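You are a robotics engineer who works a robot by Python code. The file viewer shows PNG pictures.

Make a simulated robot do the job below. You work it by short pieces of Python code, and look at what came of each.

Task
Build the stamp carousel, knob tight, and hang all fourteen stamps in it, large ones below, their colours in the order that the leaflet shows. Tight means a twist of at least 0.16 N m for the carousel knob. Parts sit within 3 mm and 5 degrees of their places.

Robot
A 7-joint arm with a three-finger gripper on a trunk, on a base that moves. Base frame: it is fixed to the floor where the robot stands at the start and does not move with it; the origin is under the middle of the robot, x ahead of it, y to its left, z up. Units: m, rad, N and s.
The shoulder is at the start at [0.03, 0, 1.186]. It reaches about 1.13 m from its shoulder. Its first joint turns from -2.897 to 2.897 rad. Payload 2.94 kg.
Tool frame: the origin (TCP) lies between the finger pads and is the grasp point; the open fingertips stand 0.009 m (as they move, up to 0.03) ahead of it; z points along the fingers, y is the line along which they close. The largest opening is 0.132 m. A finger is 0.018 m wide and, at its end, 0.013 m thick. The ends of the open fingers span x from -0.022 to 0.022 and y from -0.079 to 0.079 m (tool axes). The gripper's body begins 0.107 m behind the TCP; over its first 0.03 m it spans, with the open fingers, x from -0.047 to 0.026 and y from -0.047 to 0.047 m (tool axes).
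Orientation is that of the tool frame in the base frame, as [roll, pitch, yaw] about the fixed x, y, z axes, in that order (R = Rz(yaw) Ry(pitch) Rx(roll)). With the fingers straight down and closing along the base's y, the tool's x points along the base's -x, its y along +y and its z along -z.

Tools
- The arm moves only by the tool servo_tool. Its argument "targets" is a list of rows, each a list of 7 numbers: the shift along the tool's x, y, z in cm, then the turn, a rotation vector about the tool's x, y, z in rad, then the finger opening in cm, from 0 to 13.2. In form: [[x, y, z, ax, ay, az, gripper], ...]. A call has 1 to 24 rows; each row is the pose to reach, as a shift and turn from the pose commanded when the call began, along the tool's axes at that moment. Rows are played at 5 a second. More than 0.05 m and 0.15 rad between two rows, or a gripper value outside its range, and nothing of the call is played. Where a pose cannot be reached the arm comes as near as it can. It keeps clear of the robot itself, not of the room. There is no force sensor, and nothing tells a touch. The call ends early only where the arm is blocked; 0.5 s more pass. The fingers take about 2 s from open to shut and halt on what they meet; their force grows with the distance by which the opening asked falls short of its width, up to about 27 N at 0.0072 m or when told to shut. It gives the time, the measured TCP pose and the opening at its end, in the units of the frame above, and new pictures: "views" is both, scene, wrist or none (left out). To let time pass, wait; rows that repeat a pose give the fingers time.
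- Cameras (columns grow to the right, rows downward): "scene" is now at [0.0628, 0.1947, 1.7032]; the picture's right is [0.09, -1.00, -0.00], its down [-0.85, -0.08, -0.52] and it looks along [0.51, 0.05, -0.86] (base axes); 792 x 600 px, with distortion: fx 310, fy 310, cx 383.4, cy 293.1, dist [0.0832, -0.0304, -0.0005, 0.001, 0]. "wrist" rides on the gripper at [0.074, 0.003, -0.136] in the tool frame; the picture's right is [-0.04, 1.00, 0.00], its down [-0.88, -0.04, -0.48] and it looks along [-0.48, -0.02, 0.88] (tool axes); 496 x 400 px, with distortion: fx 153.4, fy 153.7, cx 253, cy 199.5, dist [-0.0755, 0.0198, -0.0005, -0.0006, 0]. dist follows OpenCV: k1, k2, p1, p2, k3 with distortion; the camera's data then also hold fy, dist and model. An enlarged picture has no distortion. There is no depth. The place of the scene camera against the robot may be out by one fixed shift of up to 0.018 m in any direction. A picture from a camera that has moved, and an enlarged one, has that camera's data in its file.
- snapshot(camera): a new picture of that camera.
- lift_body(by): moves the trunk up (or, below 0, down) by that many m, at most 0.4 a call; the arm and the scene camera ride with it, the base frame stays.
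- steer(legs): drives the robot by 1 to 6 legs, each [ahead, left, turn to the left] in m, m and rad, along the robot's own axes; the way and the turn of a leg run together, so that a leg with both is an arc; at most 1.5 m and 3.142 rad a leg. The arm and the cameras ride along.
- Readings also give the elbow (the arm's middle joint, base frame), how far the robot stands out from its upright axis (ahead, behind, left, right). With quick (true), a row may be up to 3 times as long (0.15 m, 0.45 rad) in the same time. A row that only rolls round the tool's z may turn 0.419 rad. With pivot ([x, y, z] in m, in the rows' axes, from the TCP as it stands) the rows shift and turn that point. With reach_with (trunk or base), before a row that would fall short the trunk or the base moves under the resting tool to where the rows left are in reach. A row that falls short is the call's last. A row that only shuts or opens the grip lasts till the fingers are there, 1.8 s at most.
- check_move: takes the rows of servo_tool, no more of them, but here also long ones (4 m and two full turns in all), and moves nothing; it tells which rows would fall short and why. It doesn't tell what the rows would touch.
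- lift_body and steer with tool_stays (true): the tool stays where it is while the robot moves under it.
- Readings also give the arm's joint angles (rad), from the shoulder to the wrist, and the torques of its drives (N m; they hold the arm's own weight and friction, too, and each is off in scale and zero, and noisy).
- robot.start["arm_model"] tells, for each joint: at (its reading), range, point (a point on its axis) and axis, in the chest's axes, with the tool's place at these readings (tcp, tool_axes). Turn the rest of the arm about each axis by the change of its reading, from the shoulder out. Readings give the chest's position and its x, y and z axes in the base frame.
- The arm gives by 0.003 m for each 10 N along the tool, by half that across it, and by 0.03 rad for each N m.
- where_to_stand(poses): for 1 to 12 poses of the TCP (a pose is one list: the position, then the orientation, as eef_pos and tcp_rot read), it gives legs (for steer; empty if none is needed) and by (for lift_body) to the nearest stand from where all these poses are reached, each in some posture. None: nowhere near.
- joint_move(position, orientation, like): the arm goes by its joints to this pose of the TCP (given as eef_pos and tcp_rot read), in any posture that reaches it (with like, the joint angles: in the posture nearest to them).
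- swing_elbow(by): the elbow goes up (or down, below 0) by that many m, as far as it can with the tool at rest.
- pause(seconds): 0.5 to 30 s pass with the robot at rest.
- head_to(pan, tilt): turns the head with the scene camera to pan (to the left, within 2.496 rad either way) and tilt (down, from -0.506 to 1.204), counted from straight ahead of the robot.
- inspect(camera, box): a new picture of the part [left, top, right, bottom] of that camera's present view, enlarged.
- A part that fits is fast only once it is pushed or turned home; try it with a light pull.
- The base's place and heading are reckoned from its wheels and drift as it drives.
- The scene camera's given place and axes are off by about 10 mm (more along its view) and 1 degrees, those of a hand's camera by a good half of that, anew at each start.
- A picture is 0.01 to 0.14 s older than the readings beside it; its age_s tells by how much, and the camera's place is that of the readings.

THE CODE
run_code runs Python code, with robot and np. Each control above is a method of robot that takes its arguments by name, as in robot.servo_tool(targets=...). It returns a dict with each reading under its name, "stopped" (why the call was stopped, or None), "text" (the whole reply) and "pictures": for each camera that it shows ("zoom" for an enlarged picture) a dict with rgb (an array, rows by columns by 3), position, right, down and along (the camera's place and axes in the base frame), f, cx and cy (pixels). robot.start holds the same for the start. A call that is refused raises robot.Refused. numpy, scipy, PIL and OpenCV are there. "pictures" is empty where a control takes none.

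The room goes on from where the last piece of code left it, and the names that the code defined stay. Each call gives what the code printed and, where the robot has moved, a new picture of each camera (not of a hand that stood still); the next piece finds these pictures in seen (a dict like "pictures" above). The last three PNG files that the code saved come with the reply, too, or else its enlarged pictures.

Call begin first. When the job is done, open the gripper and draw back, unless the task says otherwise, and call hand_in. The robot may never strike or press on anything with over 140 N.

Request:
begin()

```text
The code runs in /workdir/runs/start0.
clock: 0.0
eef_pos: [0.562, -0.3618, 1.0599]
tcp_rot: [3.14, -0.001, 3.14]
grip_width: 0.1322
joint angles: [0.6, 0.464, 0.223, 1.487, 0.002, 0.963, -0.602]
joint torques: [-1.51, -36.15, -15.67, -17.24, 0.08, 0.08, 0.0]
elbow: [0.2576, -0.1544, 1.5296]
trunk travel left (down, up): [-0.25, 0.29]
robot x, y, heading: [0.0002, -0.0005, -0.001]
stands out: [0.627, 0.27, 0.275, 0.451]
chest position: [0.0053, -0.0029, 1.1854]
chest axes: [[1.0, 0.0, -0.0046], [0.0, 1.0, 0.0018], [0.0046, -0.0018, 1.0]]
head pan, tilt: [0.093, 1.025]
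at 0 s; pictures: scene, wrist
```

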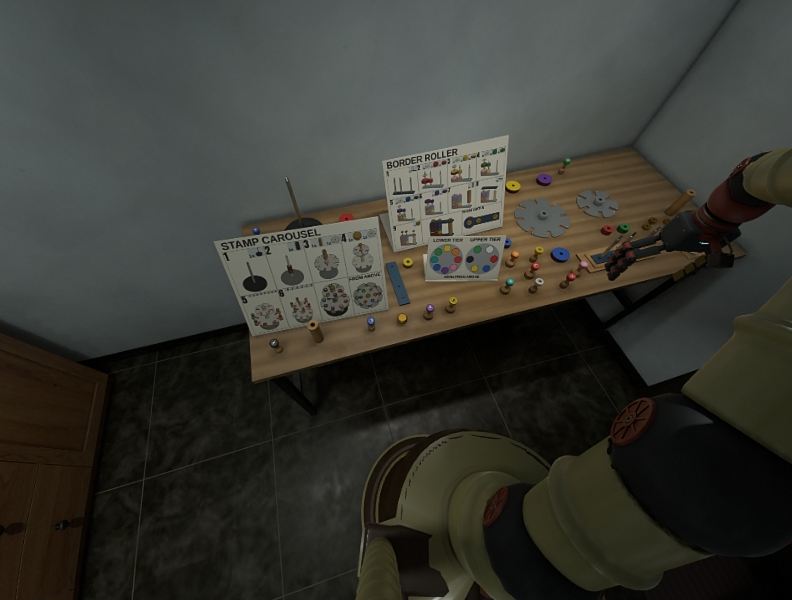

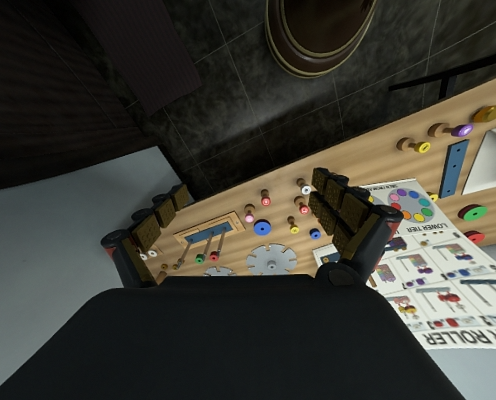

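```python
import json
from PIL import Image
print(robot.start.keys())
print(robot.start['arm_model'])
print(robot.start['text'])
def save(p,name):
    Image.fromarray(np.asarray(p['rgb']).astype(np.uint8)).save(name)
r=robot.inspect(camera='scene',box=[210,210,400,345]); save(r['pictures']['zoom'],'a.png')
print({k:v for k,v in r['pictures']['zoom'].items() if k!='rgb'}, r['pictures']['zoom']['rgb'].shape)
r=robot.inspect(camera='scene',box=[415,225,515,295]); save(r['pictures']['zoom'],'b.png')
r=robot.inspect(camera='scene',box=[490,140,720,310]); save(r['pictures']['zoom'],'c.png')
print({k:v for k,v in robot.start['pictures']['scene'].items() if k!='rgb'})
```

```text
dict_keys(['stopped', 'text', 'clock', 'eef_pos', 'tcp_rot', 'grip_width', 'joint angles', 'joint torques', 'elbow', 'trunk travel left (down, up)', 'robot x, y, heading', 'stands out', 'chest position', 'chest axes', 'head pan, tilt', 'pictures', 'arm_model'])
{'at': [0.60074, 0.46426, 0.22393, 1.48632, 0.00157, 0.9636, -0.60161], 'range': [[-2.86234, 2.86234], [-1.46608, 2.05949], [-0.45379, 1.65806], [0.03491, 2.56563], [-2.86234, 2.86234], [-2.00713, 2.00713], [-3.00197, 3.00197]], 'point': [[0.0254, 0.0018, -0.1768], [0.0246, 0.0021, 0.0012], [0.1062, -0.0541, 0.2016], [0.2492, -0.1522, 0.3487], [0.3586, -0.2271, 0.3086], [0.5499, -0.358, 0.1504], [0.5505, -0.3582, 0.0804]], 'axis': [[0.0046, -0.0018, -1.0], [0.5652, 0.8249, 0.0011], [0.5652, 0.8249, 0.0011], [0.5652, 0.8249, 0.0011], [0.6817, -0.4663, -0.5638], [0.566, 0.8244, 0.0024], [0.0081, -0.0027, -1.0]], 'slides': [False, False, False, False, False, False, False], 'tcp': [0.5521, -0.3587, -0.1176], 'tool_axes': [[-1.0, 0.0, -0.0081], [0.0, 1.0, -0.0027], [0.0081, -0.0027, -1.0]]}
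clock: 0.0
eef_pos: [0.562, -0.3618, 1.0599]
tcp_rot: [3.14, -0.001, 3.14]
grip_width: 0.1322
joint angles: [0.6, 0.464, 0.223, 1.487, 0.002, 0.963, -0.602]
joint torques: [-1.51, -36.15, -15.67, -17.24, 0.08, 0.08, 0.0]
elbow: [0.2576, -0.1544, 1.5296]
trunk travel left (down, up): [-0.25, 0.29]
robot x, y, heading: [0.0002, -0.0005, -0.001]
stands out: [0.627, 0.27, 0.275, 0.451]
chest position: [0.0053, -0.0029, 1.1854]
chest axes: [[1.0, 0.0, -0.0046], [0.0, 1.0, 0.0018], [0.0046, -0.0018, 1.0]]
head pan, tilt: [0.093, 1.025]
{'position': array([0.0628, 0.1947, 1.7032]), 'right': array([ 0.0916, -0.9958, -0.0022]), 'down': array([-0.8532, -0.0773, -0.5159]), 'along': array([ 0.5135,  0.0491, -0.8567]), 'f': 1316.9, 'cx': 721.6, 'cy': 365.5, 'age_s': 0.05} (600, 792, 3)
{'position': array([0.0628, 0.1947, 1.7032]), 'right': array([ 0.0916, -0.9958, -0.0022]), 'down': array([-0.8532, -0.0773, -0.5159]), 'along': array([ 0.5135,  0.0491, -0.8567]), 'f': 310.0, 'cx': 383.4, 'cy': 293.1, 'fy': 310.0, 'dist': array([ 0.0832, -0.0304, -0.0005,  0.001 ,  0.    ]), 'model': 'radial', 'age_s': 0.05}
at 0 s; pictures: a.png, b.png, c.png
```

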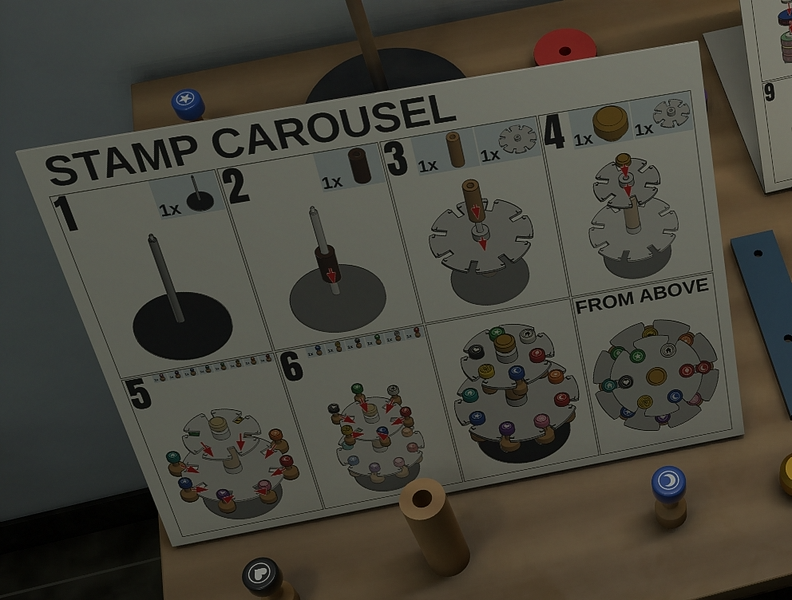

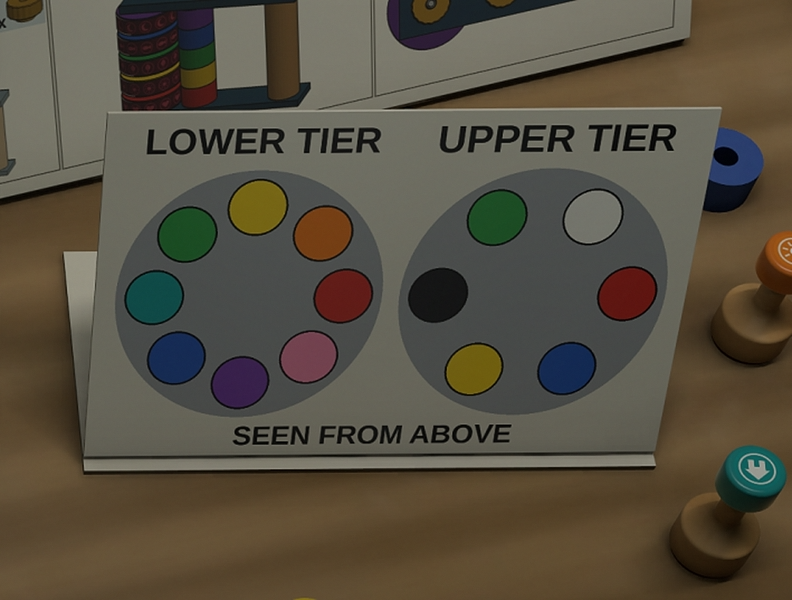

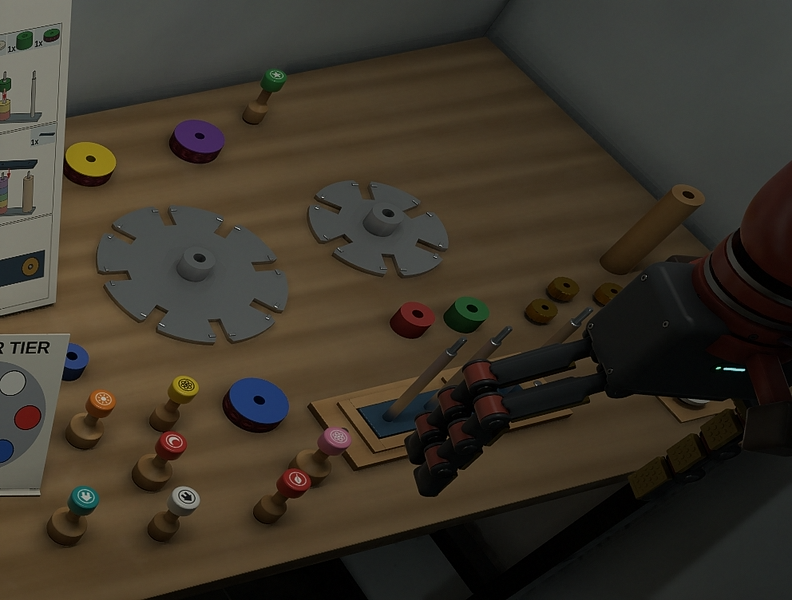

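```python
def bright(rgb,g=0.7,s=1.0):
    a=np.asarray(rgb).astype(float)/255
    a=np.clip(a*s,0,1)**g
    return (a*255).astype(np.uint8)
def save(p,name,g=0.75,s=1.3):
    Image.fromarray(bright(p['rgb'],g,s)).save(name)
def zoom(box,name,cam='scene',g=0.75,s=1.3):
    r=robot.inspect(camera=cam,box=box); p=r['pictures']['zoom']; save(p,name,g,s); return p
zoom([215,232,315,300],'a.png');zoom([295,220,395,290],'b.png');zoom([235,275,400,340],'c.png')
```

```text
at 0 s; pictures: a.png, b.png, c.png
```

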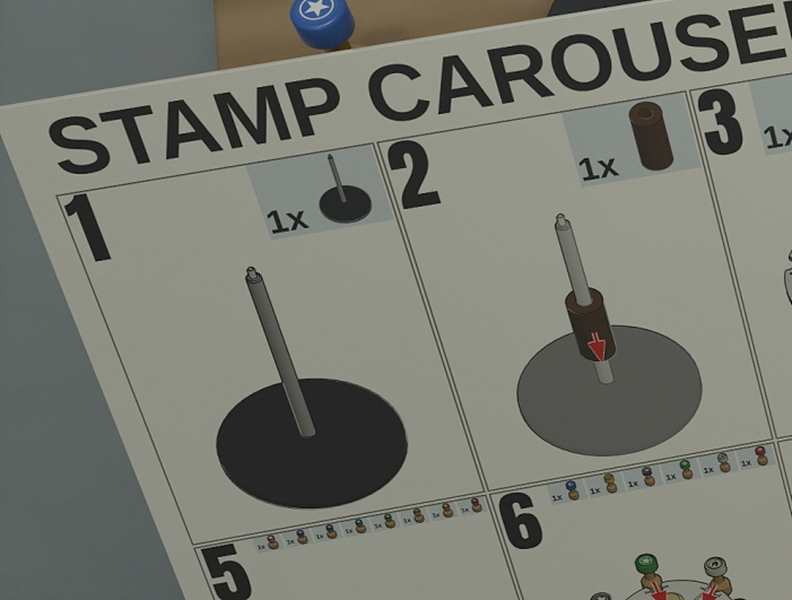

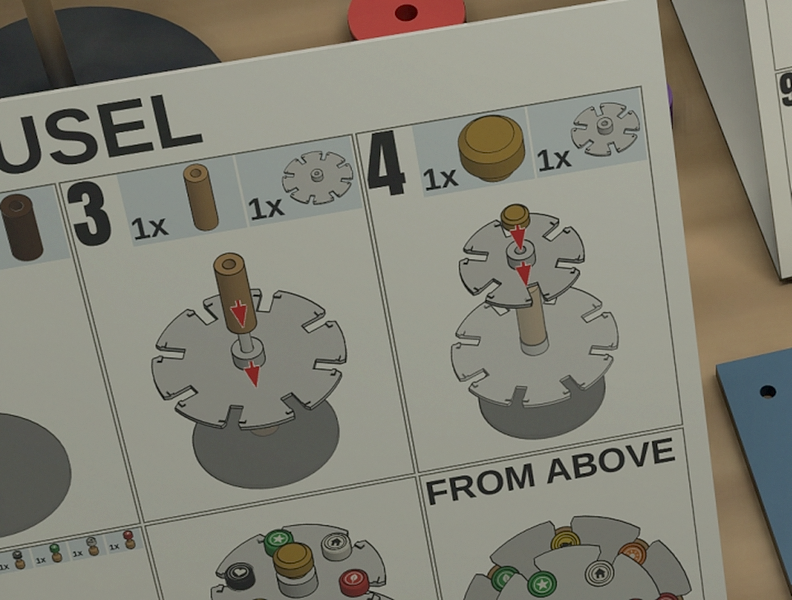

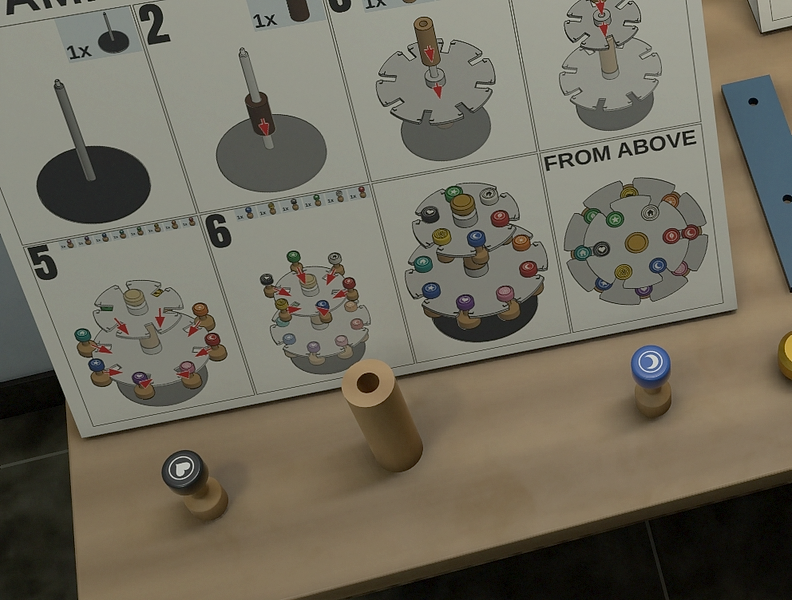

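```python
import cv2
from scipy.spatial.transform import Rotation as Rot
np.set_printoptions(precision=4,suppress=True,linewidth=160)
def camR(p): return np.stack([p['right'],p['down'],p['along']],1).astype(float)
def K(p): return np.array([[p['f'],0,p['cx']],[0,p.get('fy',p['f']),p['cy']],[0,0,1.]])
def D(p): return np.array(p['dist'],float) if 'dist' in p and p['dist'] is not None else np.zeros(5)
def ray(p,uv):
    n=cv2.undistortPointsIter(np.array([[uv]],float),K(p),D(p),None,None,(3,100,1e-10))[0,0]
    d=camR(p)@np.array([n[0],n[1],1.]); return np.array(p['position'],float),d/np.linalg.norm(d)
def onz(p,uv,z):
    o,d=ray(p,uv); return o+d*(z-o[2])/d[2]
def proj(p,X):
    X=np.atleast_2d(X).astype(float); c=(X-p['position'])@camR(p)
    uv,_=cv2.projectPoints(c,np.zeros(3),np.zeros(3),K(p),D(p)); return uv[:,0]
def tri(obs):
    A=np.zeros((3,3));b=np.zeros(3)
    rs=[ray(p,uv) for p,uv in obs]
    for o,d in rs:
        M=np.eye(3)-np.outer(d,d);A+=M;b+=M@o
    X=np.linalg.solve(A,b)
    return X,[float(np.linalg.norm(np.cross(X-o,d))) for o,d in rs]
S0=robot.start['pictures']['scene']; W0=robot.start['pictures']['wrist']
Z0a=zoom([230,150,420,293],'a.png')
r=robot.lift_body(by=0.28); print(r['text'])
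S1=robot.snapshot(camera='scene')['pictures']['scene']; save(S1,'b.png')
Z1a=zoom([230,170,420,313],'c.png')
```

```text
clock: 4.0
eef_pos: [0.5625, -0.3637, 1.3396]
tcp_rot: [3.14, -0.001, 3.14]
grip_width: 0.1322
joint angles: [0.602, 0.468, 0.213, 1.494, 0.002, 0.967, -0.602]
joint torques: [-1.4, -36.94, -15.95, -17.28, 0.08, 0.12, 0.01]
elbow: [0.2539, -0.1544, 1.8121]
trunk travel left (down, up): [-0.53, 0.01]
robot x, y, heading: [0.0002, -0.0005, -0.001]
stands out: [0.627, 0.27, 0.274, 0.452]
chest position: [0.0074, -0.0032, 1.4628]
chest axes: [[1.0, 0.0, -0.0048], [0.0, 1.0, 0.0019], [0.0048, -0.0019, 1.0]]
head pan, tilt: [0.093, 1.025]
at 4 s; pictures: scene, wrist, a.png, b.png, c.png
```

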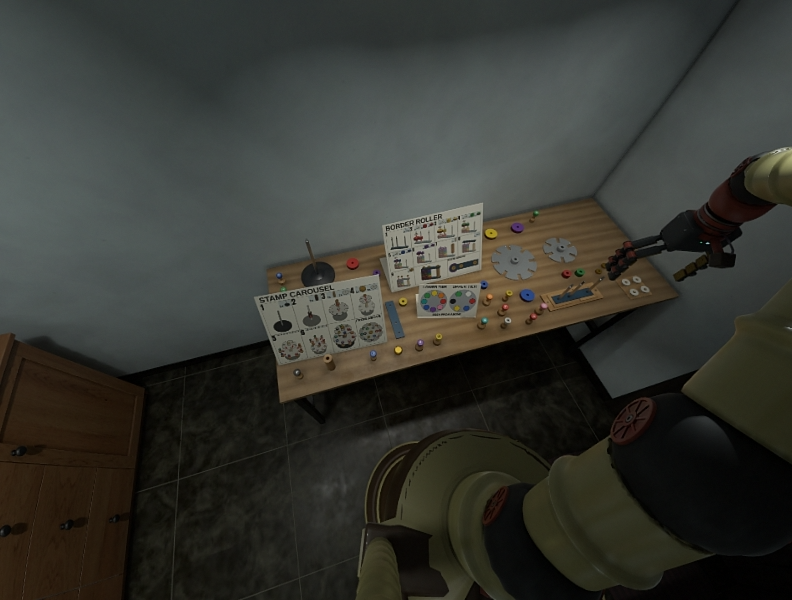

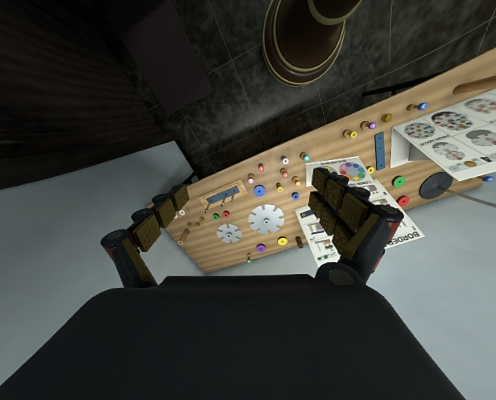

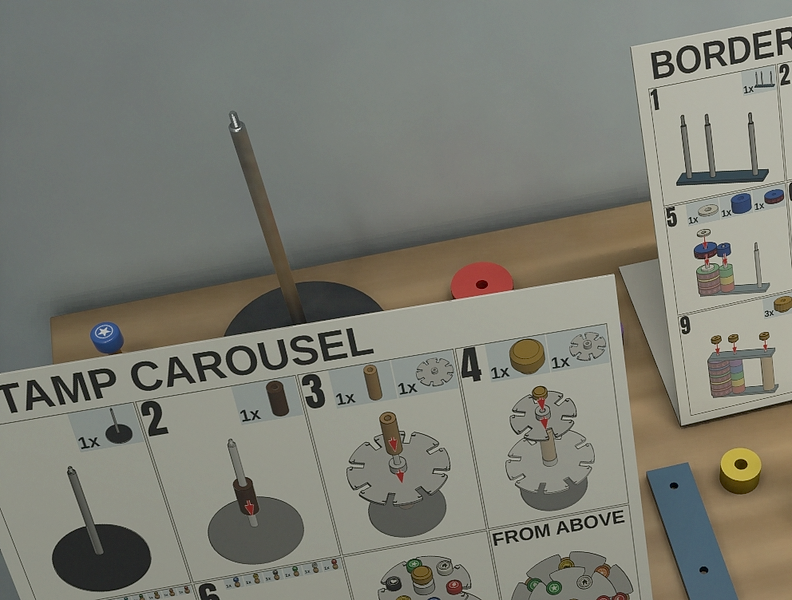

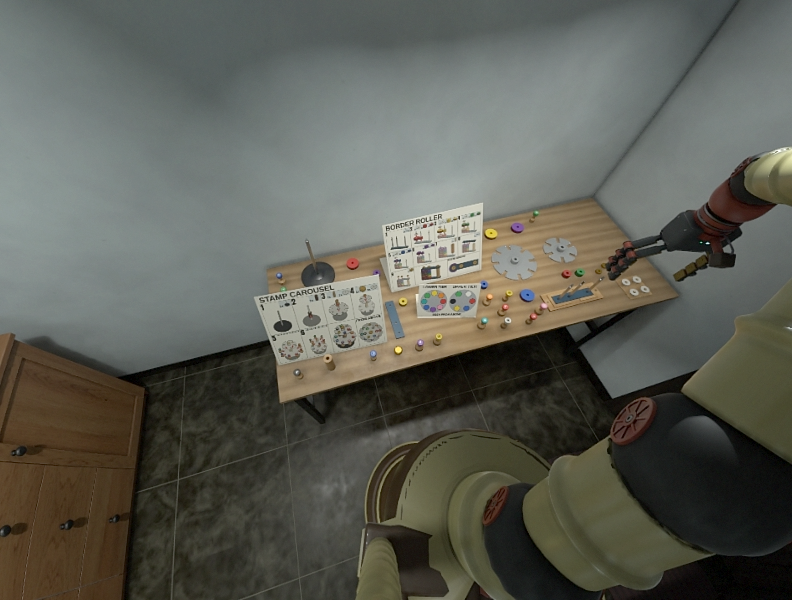

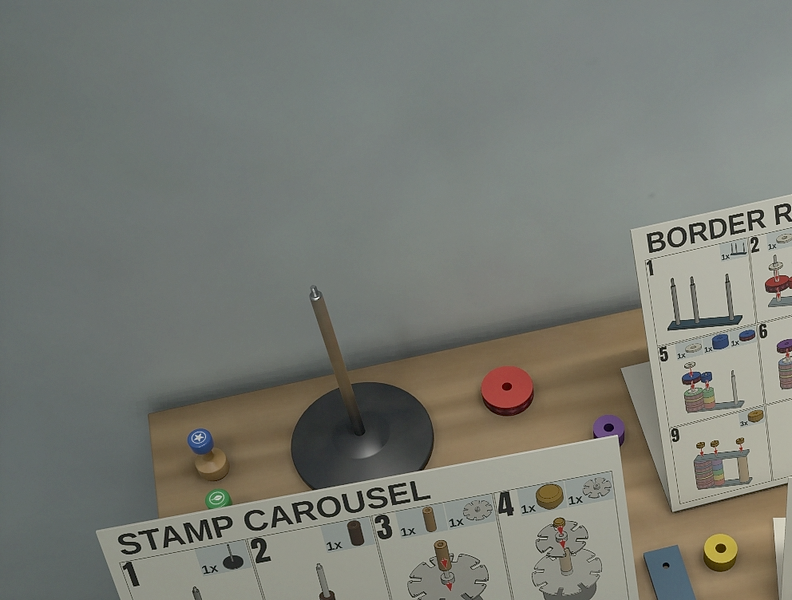

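```python
for a,b in [((252,382),(280,402)),((243,225),(266,266)),((632,146),(593,196)),((746,254),(679,295))]:
    print(tri([(S0,a),(S1,b)]))
print('post tip',tri([(Z0a,(233,112)),(Z1a,(314,288))]))
print('red',tri([(Z0a,(482,284)),(Z1a,(507,386))]))
print('yellow',tri([(Z0a,(741,464)),(Z1a,(721,545))]))
print('blue strip hole',tri([(Z0a,(674,485)),(Z1a,(666,565))]))
print('leaf corner',tri([(Z0a,(615,275)),(Z1a,(619,436))]))
print('leaf2 corner',tri([(Z0a,(631,45)),(Z1a,(631,229))]))
Z1b=zoom([470,195,610,301],'a.png')
Z1c=zoom([545,225,685,331],'b.png')
Z1d=zoom([350,270,510,391],'c.png')
```

```text
(array([0.28  , 0.5988, 0.786 ]), [0.0022709961788694496, 0.002270996178869386])
(array([0.8988, 0.8421, 0.756 ]), [0.000499145044017448, 0.0004991450440175064])
(array([ 1.4409, -0.7644,  0.8154]), [0.0025064571974259403, 0.0025064571974258362])
(array([ 0.8638, -0.966 ,  0.8123]), [0.0022276913075154688, 0.0022276913075154133])
post tip (array([0.815 , 0.5565, 1.079 ]), [5.639120983102941e-05, 5.639120983088405e-05])
red (array([0.9032, 0.4161, 0.8313]), [0.00032175187854415073, 0.00032175187854422294])
yellow (array([0.7372, 0.1715, 0.8104]), [0.0008583903964703651, 0.0008583903964703542])
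blue strip hole (array([0.7044, 0.2259, 0.8184]), [0.0006673027544474062, 0.0006673027544473588])
leaf corner (array([0.6783, 0.2677, 1.0809]), [0.0002691571347602051, 0.0002691571347601785])
leaf2 corner (array([0.9027, 0.2786, 1.088 ]), [0.0004791170962780787, 0.00047911709627806884])
at 4 s; pictures: a.png, b.png, c.png
```

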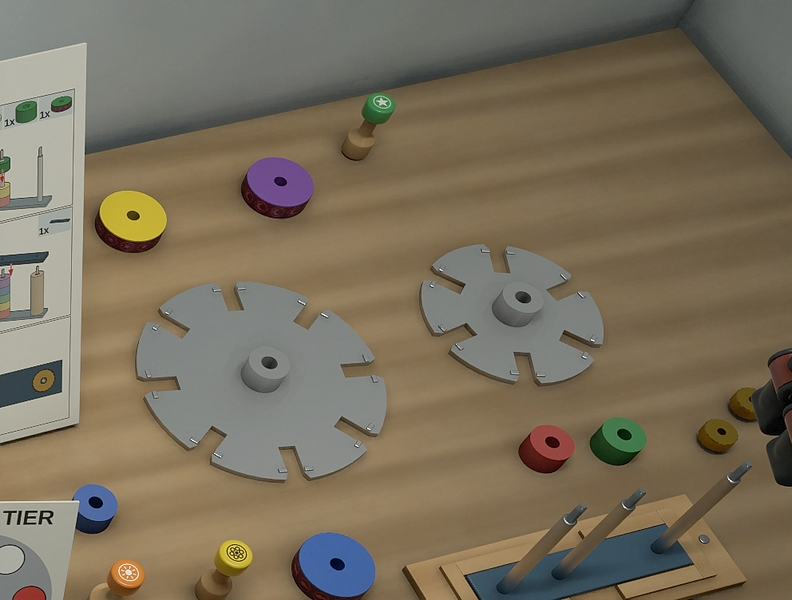

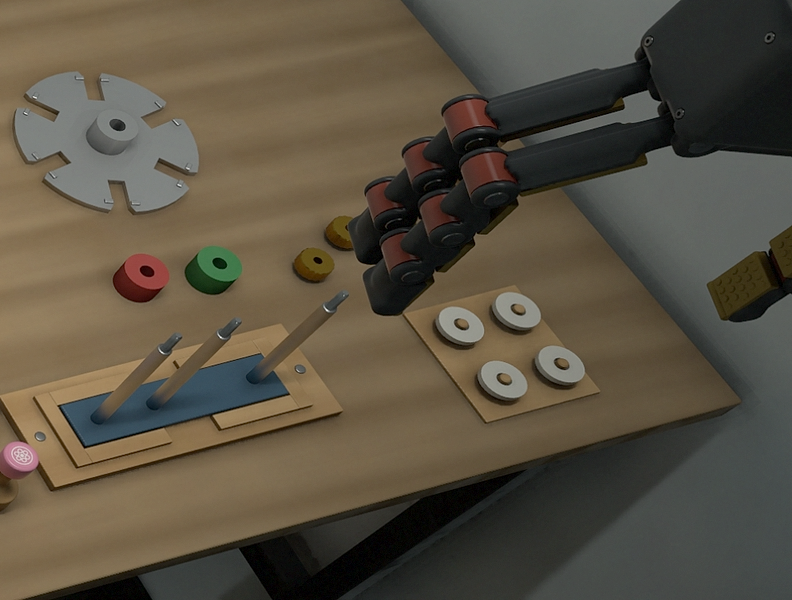

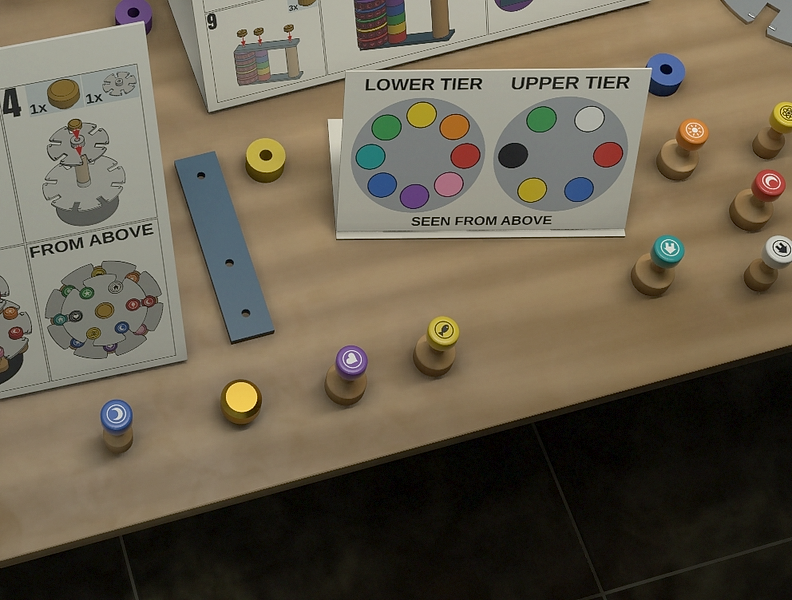

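```python
import time
t=time.time()
r=robot.head_to(pan=1.0,tilt=0.95); S2=r['pictures']['scene']; save(S2,'a.png'); print(time.time()-t)
r=robot.head_to(pan=2.3,tilt=0.8); S3=r['pictures']['scene']; save(S3,'b.png')
W1=robot.inspect(camera='wrist',box=[250,80,496,280])['pictures']['zoom']; save(W1,'c.png',1,1)
r=robot.head_to(pan=0.35,tilt=1.0)
print(r['text'],time.time()-t)
```

```text
3.105278253555298
clock: 9.8
eef_pos: [0.5614, -0.3631, 1.3399]
tcp_rot: [3.14, -0.001, 3.14]
grip_width: 0.1322
joint angles: [0.602, 0.466, 0.213, 1.494, 0.002, 0.967, -0.602]
joint torques: [-1.26, -36.1, -15.58, -17.96, 0.11, 0.15, 0.02]
elbow: [0.2547, -0.1575, 1.8132]
trunk travel left (down, up): [-0.53, 0.01]
robot x, y, heading: [0.0002, -0.0005, -0.001]
stands out: [0.627, 0.27, 0.295, 0.451]
chest position: [0.0072, -0.0031, 1.4629]
chest axes: [[1.0, 0.0, -0.0046], [0.0, 1.0, 0.0018], [0.0046, -0.0018, 1.0]]
head pan, tilt: [0.351, 0.998] 10.708862066268921
at 10 s; pictures: scene, wrist, a.png, b.png, c.png
```

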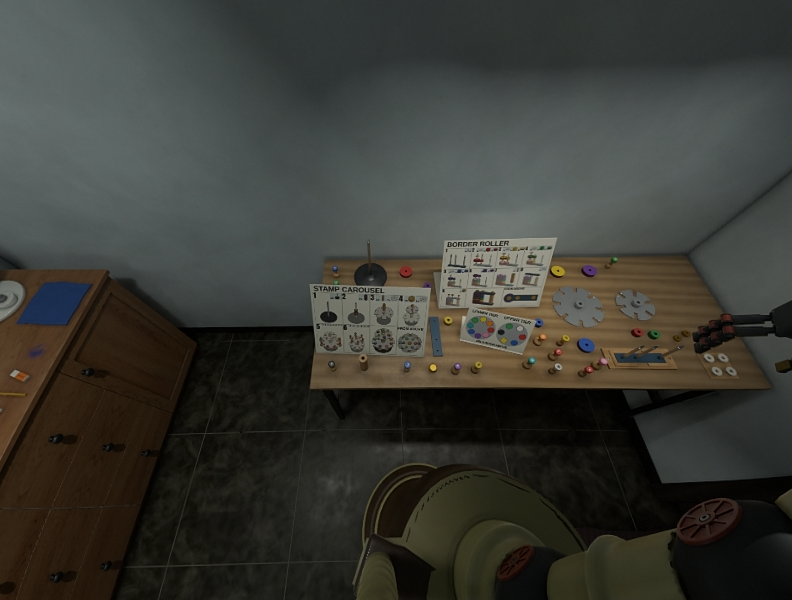

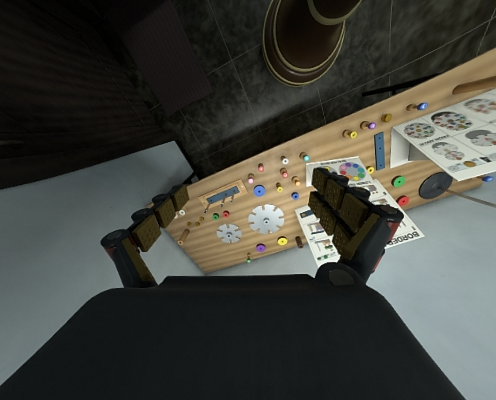

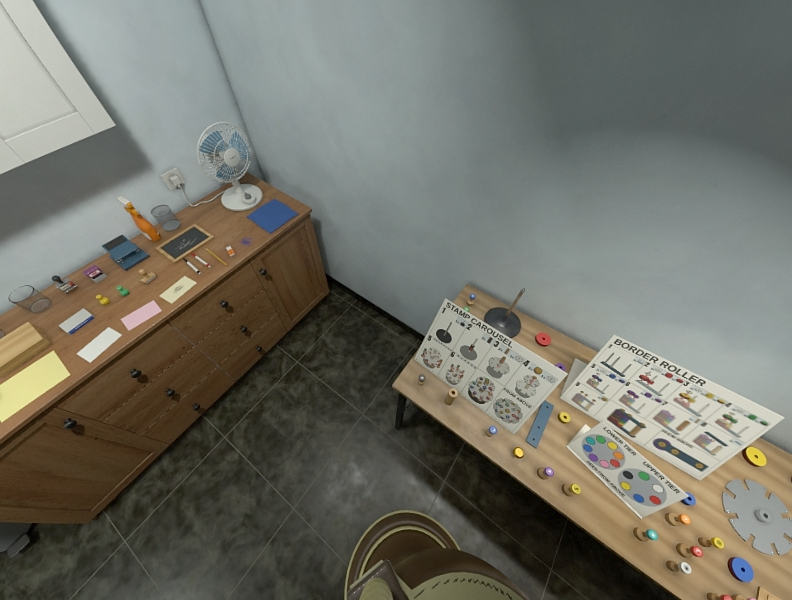

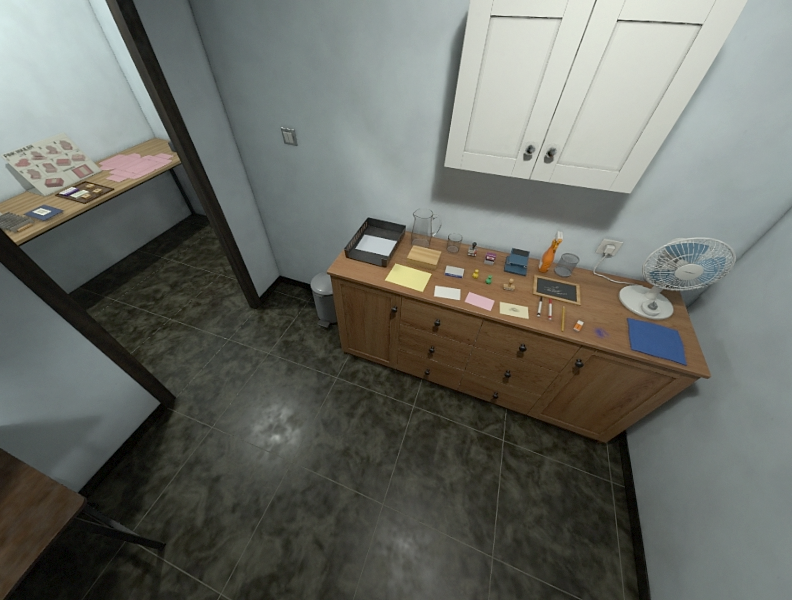

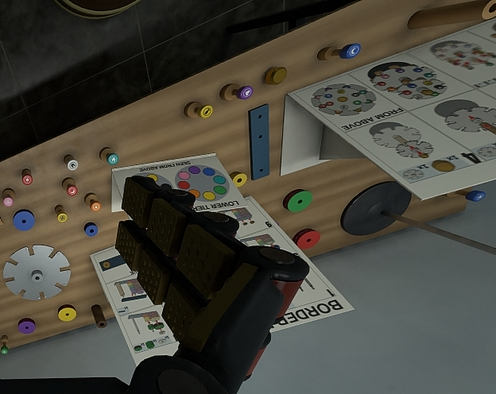

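```python
S4=seen['scene']
a=onz(S4,(310,389),0.8);b=onz(S4,(773,388),0.8);c=onz(S4,(325,259),0.8);d=onz(S4,(688,254),0.8)
print(a,b,c,d)
v=(a-b)+(c-d); TH=np.arctan2(v[1],v[0])-np.pi/2; print(TH)
RT=Rot.from_euler('z',TH).as_matrix()
def T(x): return RT.T@np.array(x)
def B(x): return RT@np.array(x)
print([T(x) for x in (a,b,c,d)])
print('sideboard floor',T(onz(S4,(196,342),0)),T(onz(S4,(118,598),0)),'top',T(onz(S4,(108,271),0.85)),'wall',T(onz(S4,(250,334),0)),'right wall',T(onz(S4,(662,484),0)),T(onz(S4,(625,400),0)))
print('leg',T(onz(S4,(341,419),0)))
for n,uv,z in [('post',(370,273),.81),('blueL',(335,270),.86),('black',(332,364),.86),('sleeve',(363,359),.88),('blueS',(407,366),.86),('knob',(433,368),.82),('purple',(458,367),.86),('yellowL',(478,366),.86),('discL',(578,305),.82),('discS',(636,303),.82),('greenS',(615,259),.86),('leafTL',(310,284),1.08),('leafTR',(433,288),1.08),('leafBL',(314,355),.8),('leafBR',(423,357),.8),('leaf2TL',(443,240),1.08),('leaf2TR',(557,238),1.08),('leaf2BL',(440,307),.8),('leaf2BR',(539,307),.8)]:
    print(n,T(onz(S4,uv,z)))
r=robot.head_to(pan=-1.3,tilt=0.9); save(r['pictures']['scene'],'a.png'); S5=r['pictures']['scene']
r=robot.head_to(pan=0.35,tilt=1.0)
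```

```text
[0.275  0.5922 0.8   ] [ 0.8674 -0.9744  0.8   ] [0.8576 0.8144 0.8   ] [ 1.4549 -0.774   0.8   ]
0.36057966789205564
[array([0.4663, 0.4571, 0.8   ]), array([ 0.4678, -1.2178,  0.8   ]), array([1.0898, 0.4594, 0.8   ]), array([ 1.0883, -1.2375,  0.8   ])]
sideboard floor [ 1.0234  1.4456 -0.    ] [-0.2221  1.3929  0.    ] top [0.9858 1.3792 0.85  ] wall [1.0757 1.1022 0.    ] right wall [ 0.1992 -1.2677  0.    ] [ 0.6233 -1.264   0.    ]
leg [0.5124 0.4372 0.    ]
post [0.996  0.2393 0.81  ]
blueL [0.9777 0.3948 0.86  ]
black [0.5396 0.3728 0.86  ]
sleeve [0.5498 0.2562 0.88  ]
blueS [0.5287 0.0931 0.86  ]
knob [ 0.5343 -0.0091  0.82  ]
purple [ 0.524  -0.0949  0.86  ]
yellowL [ 0.5278 -0.1687  0.86  ]
discL [ 0.8078 -0.6424  0.82  ]
discS [ 0.8153 -0.8772  0.82  ]
greenS [ 1.0187 -0.8498  0.86  ]
leafTL [0.752  0.4358 1.08  ]
leafTR [0.7301 0.0054 1.08  ]
leafBL [0.5996 0.4578 0.8   ]
leafBR [0.5861 0.0228 0.8   ]
leaf2TL [ 0.9512 -0.0535  1.08  ]
leaf2TR [ 0.9506 -0.4802  1.08  ]
leaf2BL [ 0.8147 -0.0699  0.8   ]
leaf2BR [ 0.8109 -0.4925  0.8   ]
at 14 s; pictures: scene, wrist, a.png
```

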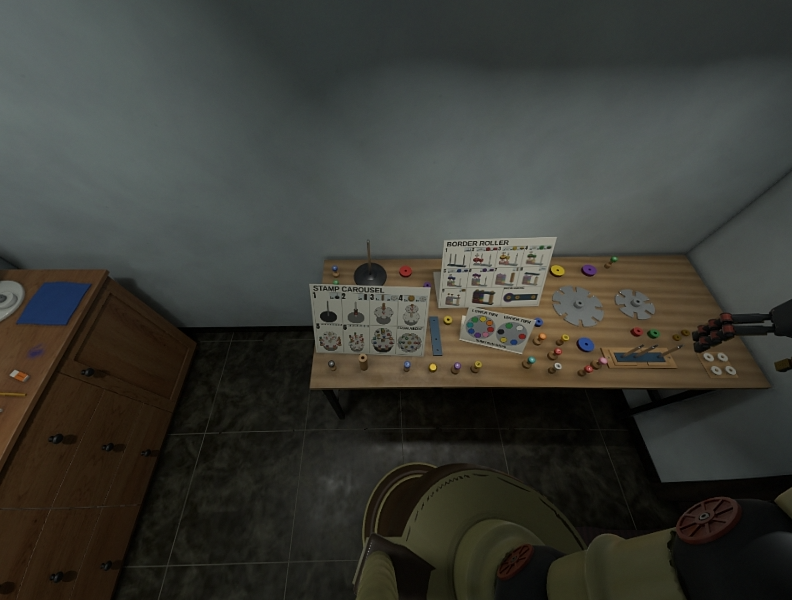

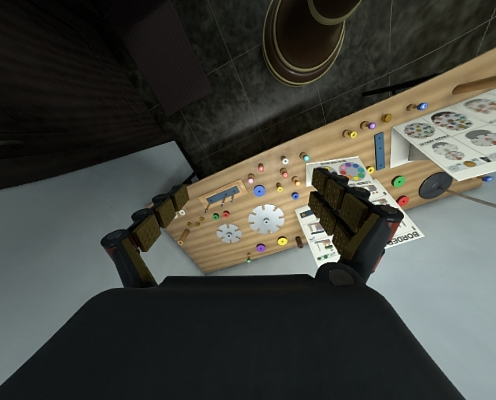

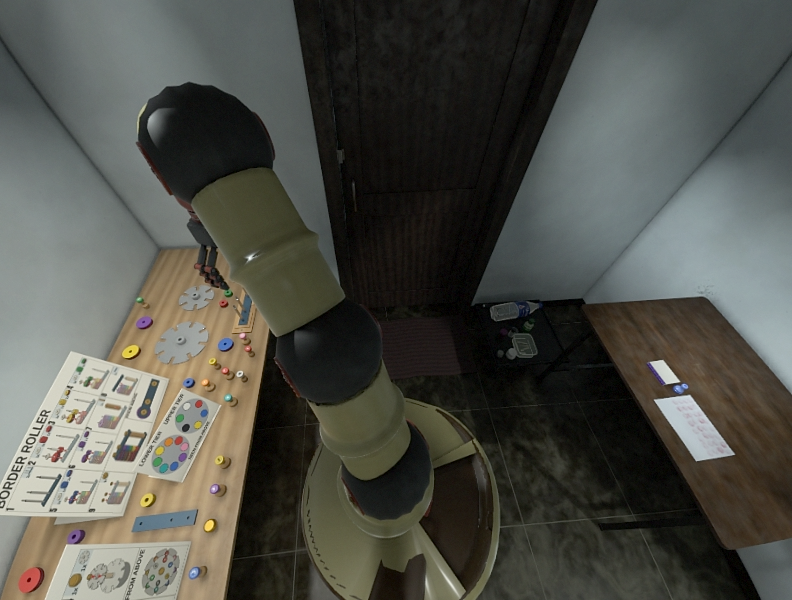

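```python
def Rm(rpy): return Rot.from_euler('xyz',rpy).as_matrix()
def rpy(R): return Rot.from_matrix(R).as_euler('xyz')
def Rz(a): return Rot.from_euler('z',a).as_matrix()
def Ry(a): return Rot.from_euler('y',a).as_matrix()
def Rx(a): return Rot.from_euler('x',a).as_matrix()
RD=np.diag([-1.,1,-1])
class St: pass
st=St(); st.grip=13.2; st.log=[]
def upd(r,sync=False):
    st.r=r; st.p=np.array(r['eef_pos'],float); st.R=Rm(r['tcp_rot']); st.q=np.array(r['joint angles']); st.w=r['grip_width']; st.tau=np.array(r['joint torques']); st.base=np.array(r['robot x, y, heading'])
    if sync: st.cp=st.p.copy(); st.cR=st.R.copy()
    return r
def ori(yaw=0.,tilt=0.,roll=0.):
    # table-frame yaw; fingers lean forward (away from the camera side) by tilt
    return RT@Rz(yaw)@Ry(-tilt)@RD@Rz(roll)
def rows_to(poses,grip):
    rows=[]
    for p,R in poses:
        rows.append(list(100*st.cR.T@(p-st.cp))+list(Rot.from_matrix(st.cR.T@R).as_rotvec())+[grip])
    return [[float(x) for x in r_] for r_ in rows]
def play(poses,grip=None,**kw):
    if grip is None: grip=st.grip
    i=0
    while i<len(poses):
        ch=poses[i:i+24]
        k=len(ch)
        for j,(p,R) in enumerate(ch):
            if Rot.from_matrix(st.cR.T@R).magnitude()>2.8: k=j;break
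        ch=ch[:k]
        r=upd(robot.servo_tool(targets=rows_to(ch,grip),**kw)); st.grip=grip
        if r['stopped']:
            print('STOPPED',r['stopped']); upd(r,True); raise RuntimeError('stopped: '+r['text'])
        st.cp,st.cR=ch[-1][0].copy(),ch[-1][1].copy(); i+=k
    return r
def path(p0,R0,p,R,step=0.04,rstep=0.12,ease=True):
    rv=Rot.from_matrix(R0.T@R).as_rotvec()
    n=max(1,int(np.ceil(max(np.linalg.norm(p-p0)/step,np.linalg.norm(rv)/rstep)-1e-9)))
    ts=list(np.arange(1,n+1)/n)
    if ease and n>=2: ts=[0.4/n]+ts[:-1]+[1-0.4/n,1.]
    return [(p0+(p-p0)*t,R0@Rot.from_rotvec(rv*t).as_matrix()) for t in ts]
def goB(p=None,R=None,grip=None,step=0.04,rstep=0.12,**kw):
    p=st.cp.copy() if p is None else np.array(p,float); R=st.cR.copy() if R is None else R
    return play(path(st.cp,st.cR,p,R,step,rstep),grip,**kw)
def go(pT=None,R=None,**kw): return goB(None if pT is None else B(pT),R,**kw)
def rel(d,**kw): return goB(st.cp+B(d),**kw)
def grip(g,n=1): return play([(st.cp,st.cR)]*n,g)
def chk(pT,R):
    rows=rows_to([(B(pT),R)],st.grip); return robot.check_move(targets=rows)['text']
def lift(by,**kw):
    r=robot.lift_body(by=by,**kw); upd(r,True); return r
def baseT(): 
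    b=T([st.base[0],st.base[1],0]); return np.array([b[0],b[1],st.base[2]-TH])
def drive(n,u,h=0.):
    b=baseT(); d=Rz(-b[2])@np.array([n-b[0],u-b[1],0]); dh=(h-b[2]+np.pi)%(2*np.pi)-np.pi
    legs=[]
    if np.linalg.norm(d)>0.002: legs.append([float(d[0]),float(d[1]),0.])
    if abs(dh)>0.003: legs.append([0.,0.,float(dh)])
    r=robot.steer(legs=legs); upd(r,True)
    if r['stopped']: print('DRIVE STOPPED',r['stopped'])
    return r
def status():
    print('tcpT',T(st.p),'err mm',1000*T(st.p-st.cp),'rot err',Rot.from_matrix(st.R@st.cR.T).as_rotvec(),'w',st.w,'\n q',st.q,'tau',st.tau,'base',baseT(),'elbow',T(st.r['elbow']),'chest z',st.r['chest position'][2])
upd(r,True)
t=time.time()
drive(0.0,0.0,0.0); status()
drive(0.10,-0.40,0.0); status(); print(time.time()-t)
r=robot.head_to(pan=-0.3,tilt=1.05); upd(r)
```

```text
tcpT [ 0.5606 -0.365   1.3404] err mm [0. 0. 0.] rot err [0. 0. 0.] w 0.1322 
 q [ 0.602  0.466  0.213  1.492  0.002  0.969 -0.604] tau [ -2.5  -37.02 -15.33 -17.36   0.2    0.06   0.06] base [-0.0005 -0.0005 -0.0016] elbow [ 0.2538 -0.158   1.8106] chest z 1.4624
tcpT [ 0.6546 -0.7631  1.3403] err mm [0. 0. 0.] rot err [0. 0. 0.] w 0.1322 
 q [ 0.604  0.468  0.211  1.492  0.002  0.969 -0.604] tau [ -2.34 -37.05 -15.66 -17.53   0.02   0.08   0.05] base [ 0.092  -0.3953 -0.0096] elbow [ 0.35   -0.5506  1.8088] chest z 1.4628
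5.434185981750488
at 20 s; pictures: scene, wrist
```

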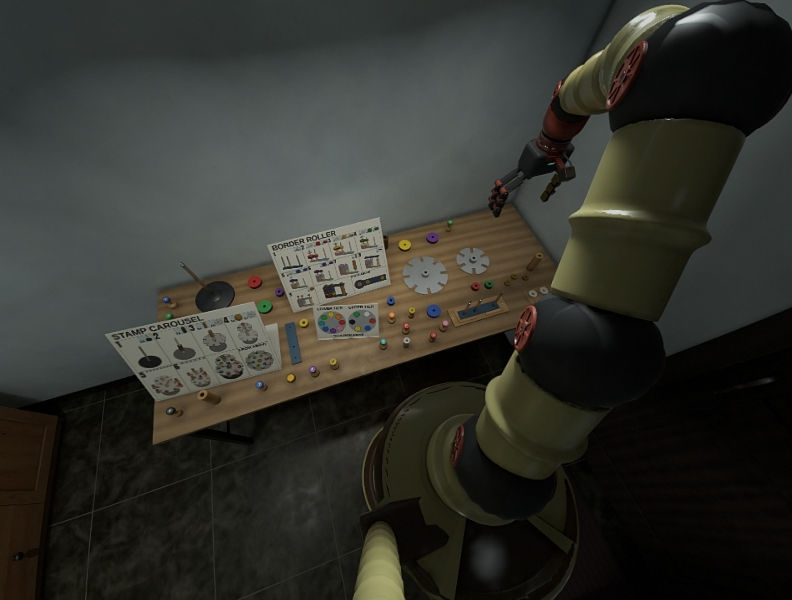

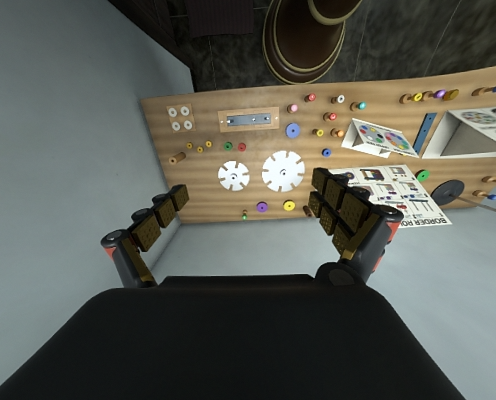

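```python
S6=seen['scene']; W6=seen['wrist']
t=time.time()
Rg=ori(0.0,np.radians(100))
print(chk([0.72,-0.22,1.62],Rg))
go([0.72,-0.22,1.62],Rg); status(); print(time.time()-t)
r=upd(robot.head_to(pan=0.0,tilt=0.6)); S=r['pictures']['scene']
print(proj(S,st.p), T(S['position']))
```

```text
every row is in reach
tcpT [ 0.7174 -0.2176  1.6198] err mm [-2.6376  2.4099 -0.2   ] rot err [-0.0006  0.0016  0.0004] w 0.1322 
 q [-0.496 -0.852  1.529  1.492  0.63  -0.901 -0.517] tau [ -1.28 -13.04 -17.27 -20.99  -0.59  -1.81   0.07] base [ 0.092  -0.3952 -0.0086] elbow [ 0.1276 -0.3927  1.7728] chest z 1.4776
2.9966633319854736
[[388.7025 312.6665]] [ 0.1863 -0.2006  2.0384]
at 27 s; pictures: scene, wrist
```

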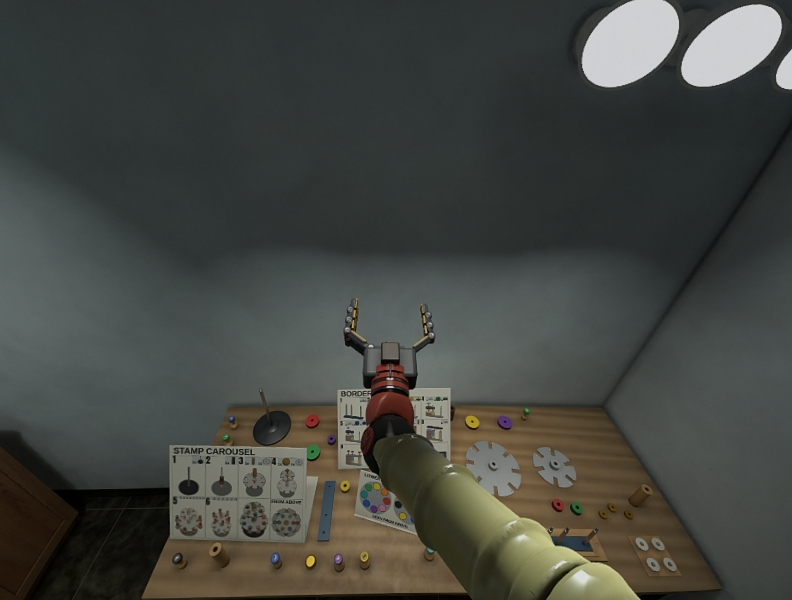

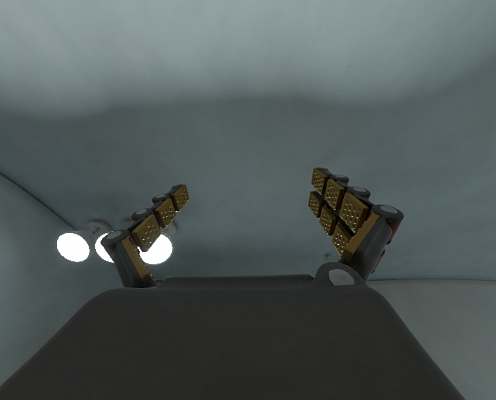

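```python
Rg=ori(0.0,np.radians(125))
go([0.66,-0.21,1.72],Rg); status()
FG={}
ims=[];ims2=[]
S=robot.snapshot(camera='scene')['pictures']['scene']
u,v=proj(S,st.p-st.R[:,2]*0.05)[0]
for g in [13.2,6.0,4.0,2.6]:
    grip(g,2)
    p=robot.inspect(camera='scene',box=[int(u-66),int(v-66),int(u+66),int(v+66)])['pictures']['zoom']
    w=robot.snapshot(camera='wrist')['pictures']['wrist']
    FG[g]=(p,w,st.p.copy(),st.R.copy(),st.w); print(g,st.w,p['rgb'].shape,T(st.p))
    im=bright(p['rgb'],.6,1.5).copy()
    for z in [-0.107,0,0.009,0.03]:
        a=proj(p,[st.p+st.R@[-0.022,-0.08,z],st.p+st.R@[-0.022,0.08,z]])
        cv2.line(im,tuple(np.round(a[0]).astype(int)),tuple(np.round(a[1]).astype(int)),(0,255,0),1)
    ims.append(im); ims2.append(bright(w['rgb']))
Image.fromarray(np.vstack([np.hstack(ims[:2]),np.hstack(ims[2:])])).save('a.png')
Image.fromarray(np.vstack([np.hstack(ims2[:2]),np.hstack(ims2[2:])])).save('b.png')
```

```text
tcpT [ 0.6587 -0.205   1.7178] err mm [-1.2642  5.0043 -2.2   ] rot err [-0.0054 -0.0019 -0.0004] w 0.1322 
 q [-0.539 -0.808  1.463  1.567  0.433 -1.354 -0.426] tau [ -1.47 -12.99 -16.75 -19.55  -0.62  -1.73   0.19] base [ 0.092  -0.3952 -0.0086] elbow [ 0.1312 -0.3898  1.7846] chest z 1.4775
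13.2 0.1322 (600, 792, 3) [ 0.6583 -0.2054  1.7182]
6.0 0.0608 (600, 792, 3) [ 0.6585 -0.2049  1.7177]
4.0 0.0397 (600, 792, 3) [ 0.6583 -0.2051  1.718 ]
2.6 0.0258 (600, 792, 3) [ 0.659  -0.2053  1.7182]
at 34 s; pictures: scene, wrist, a.png, b.png
```

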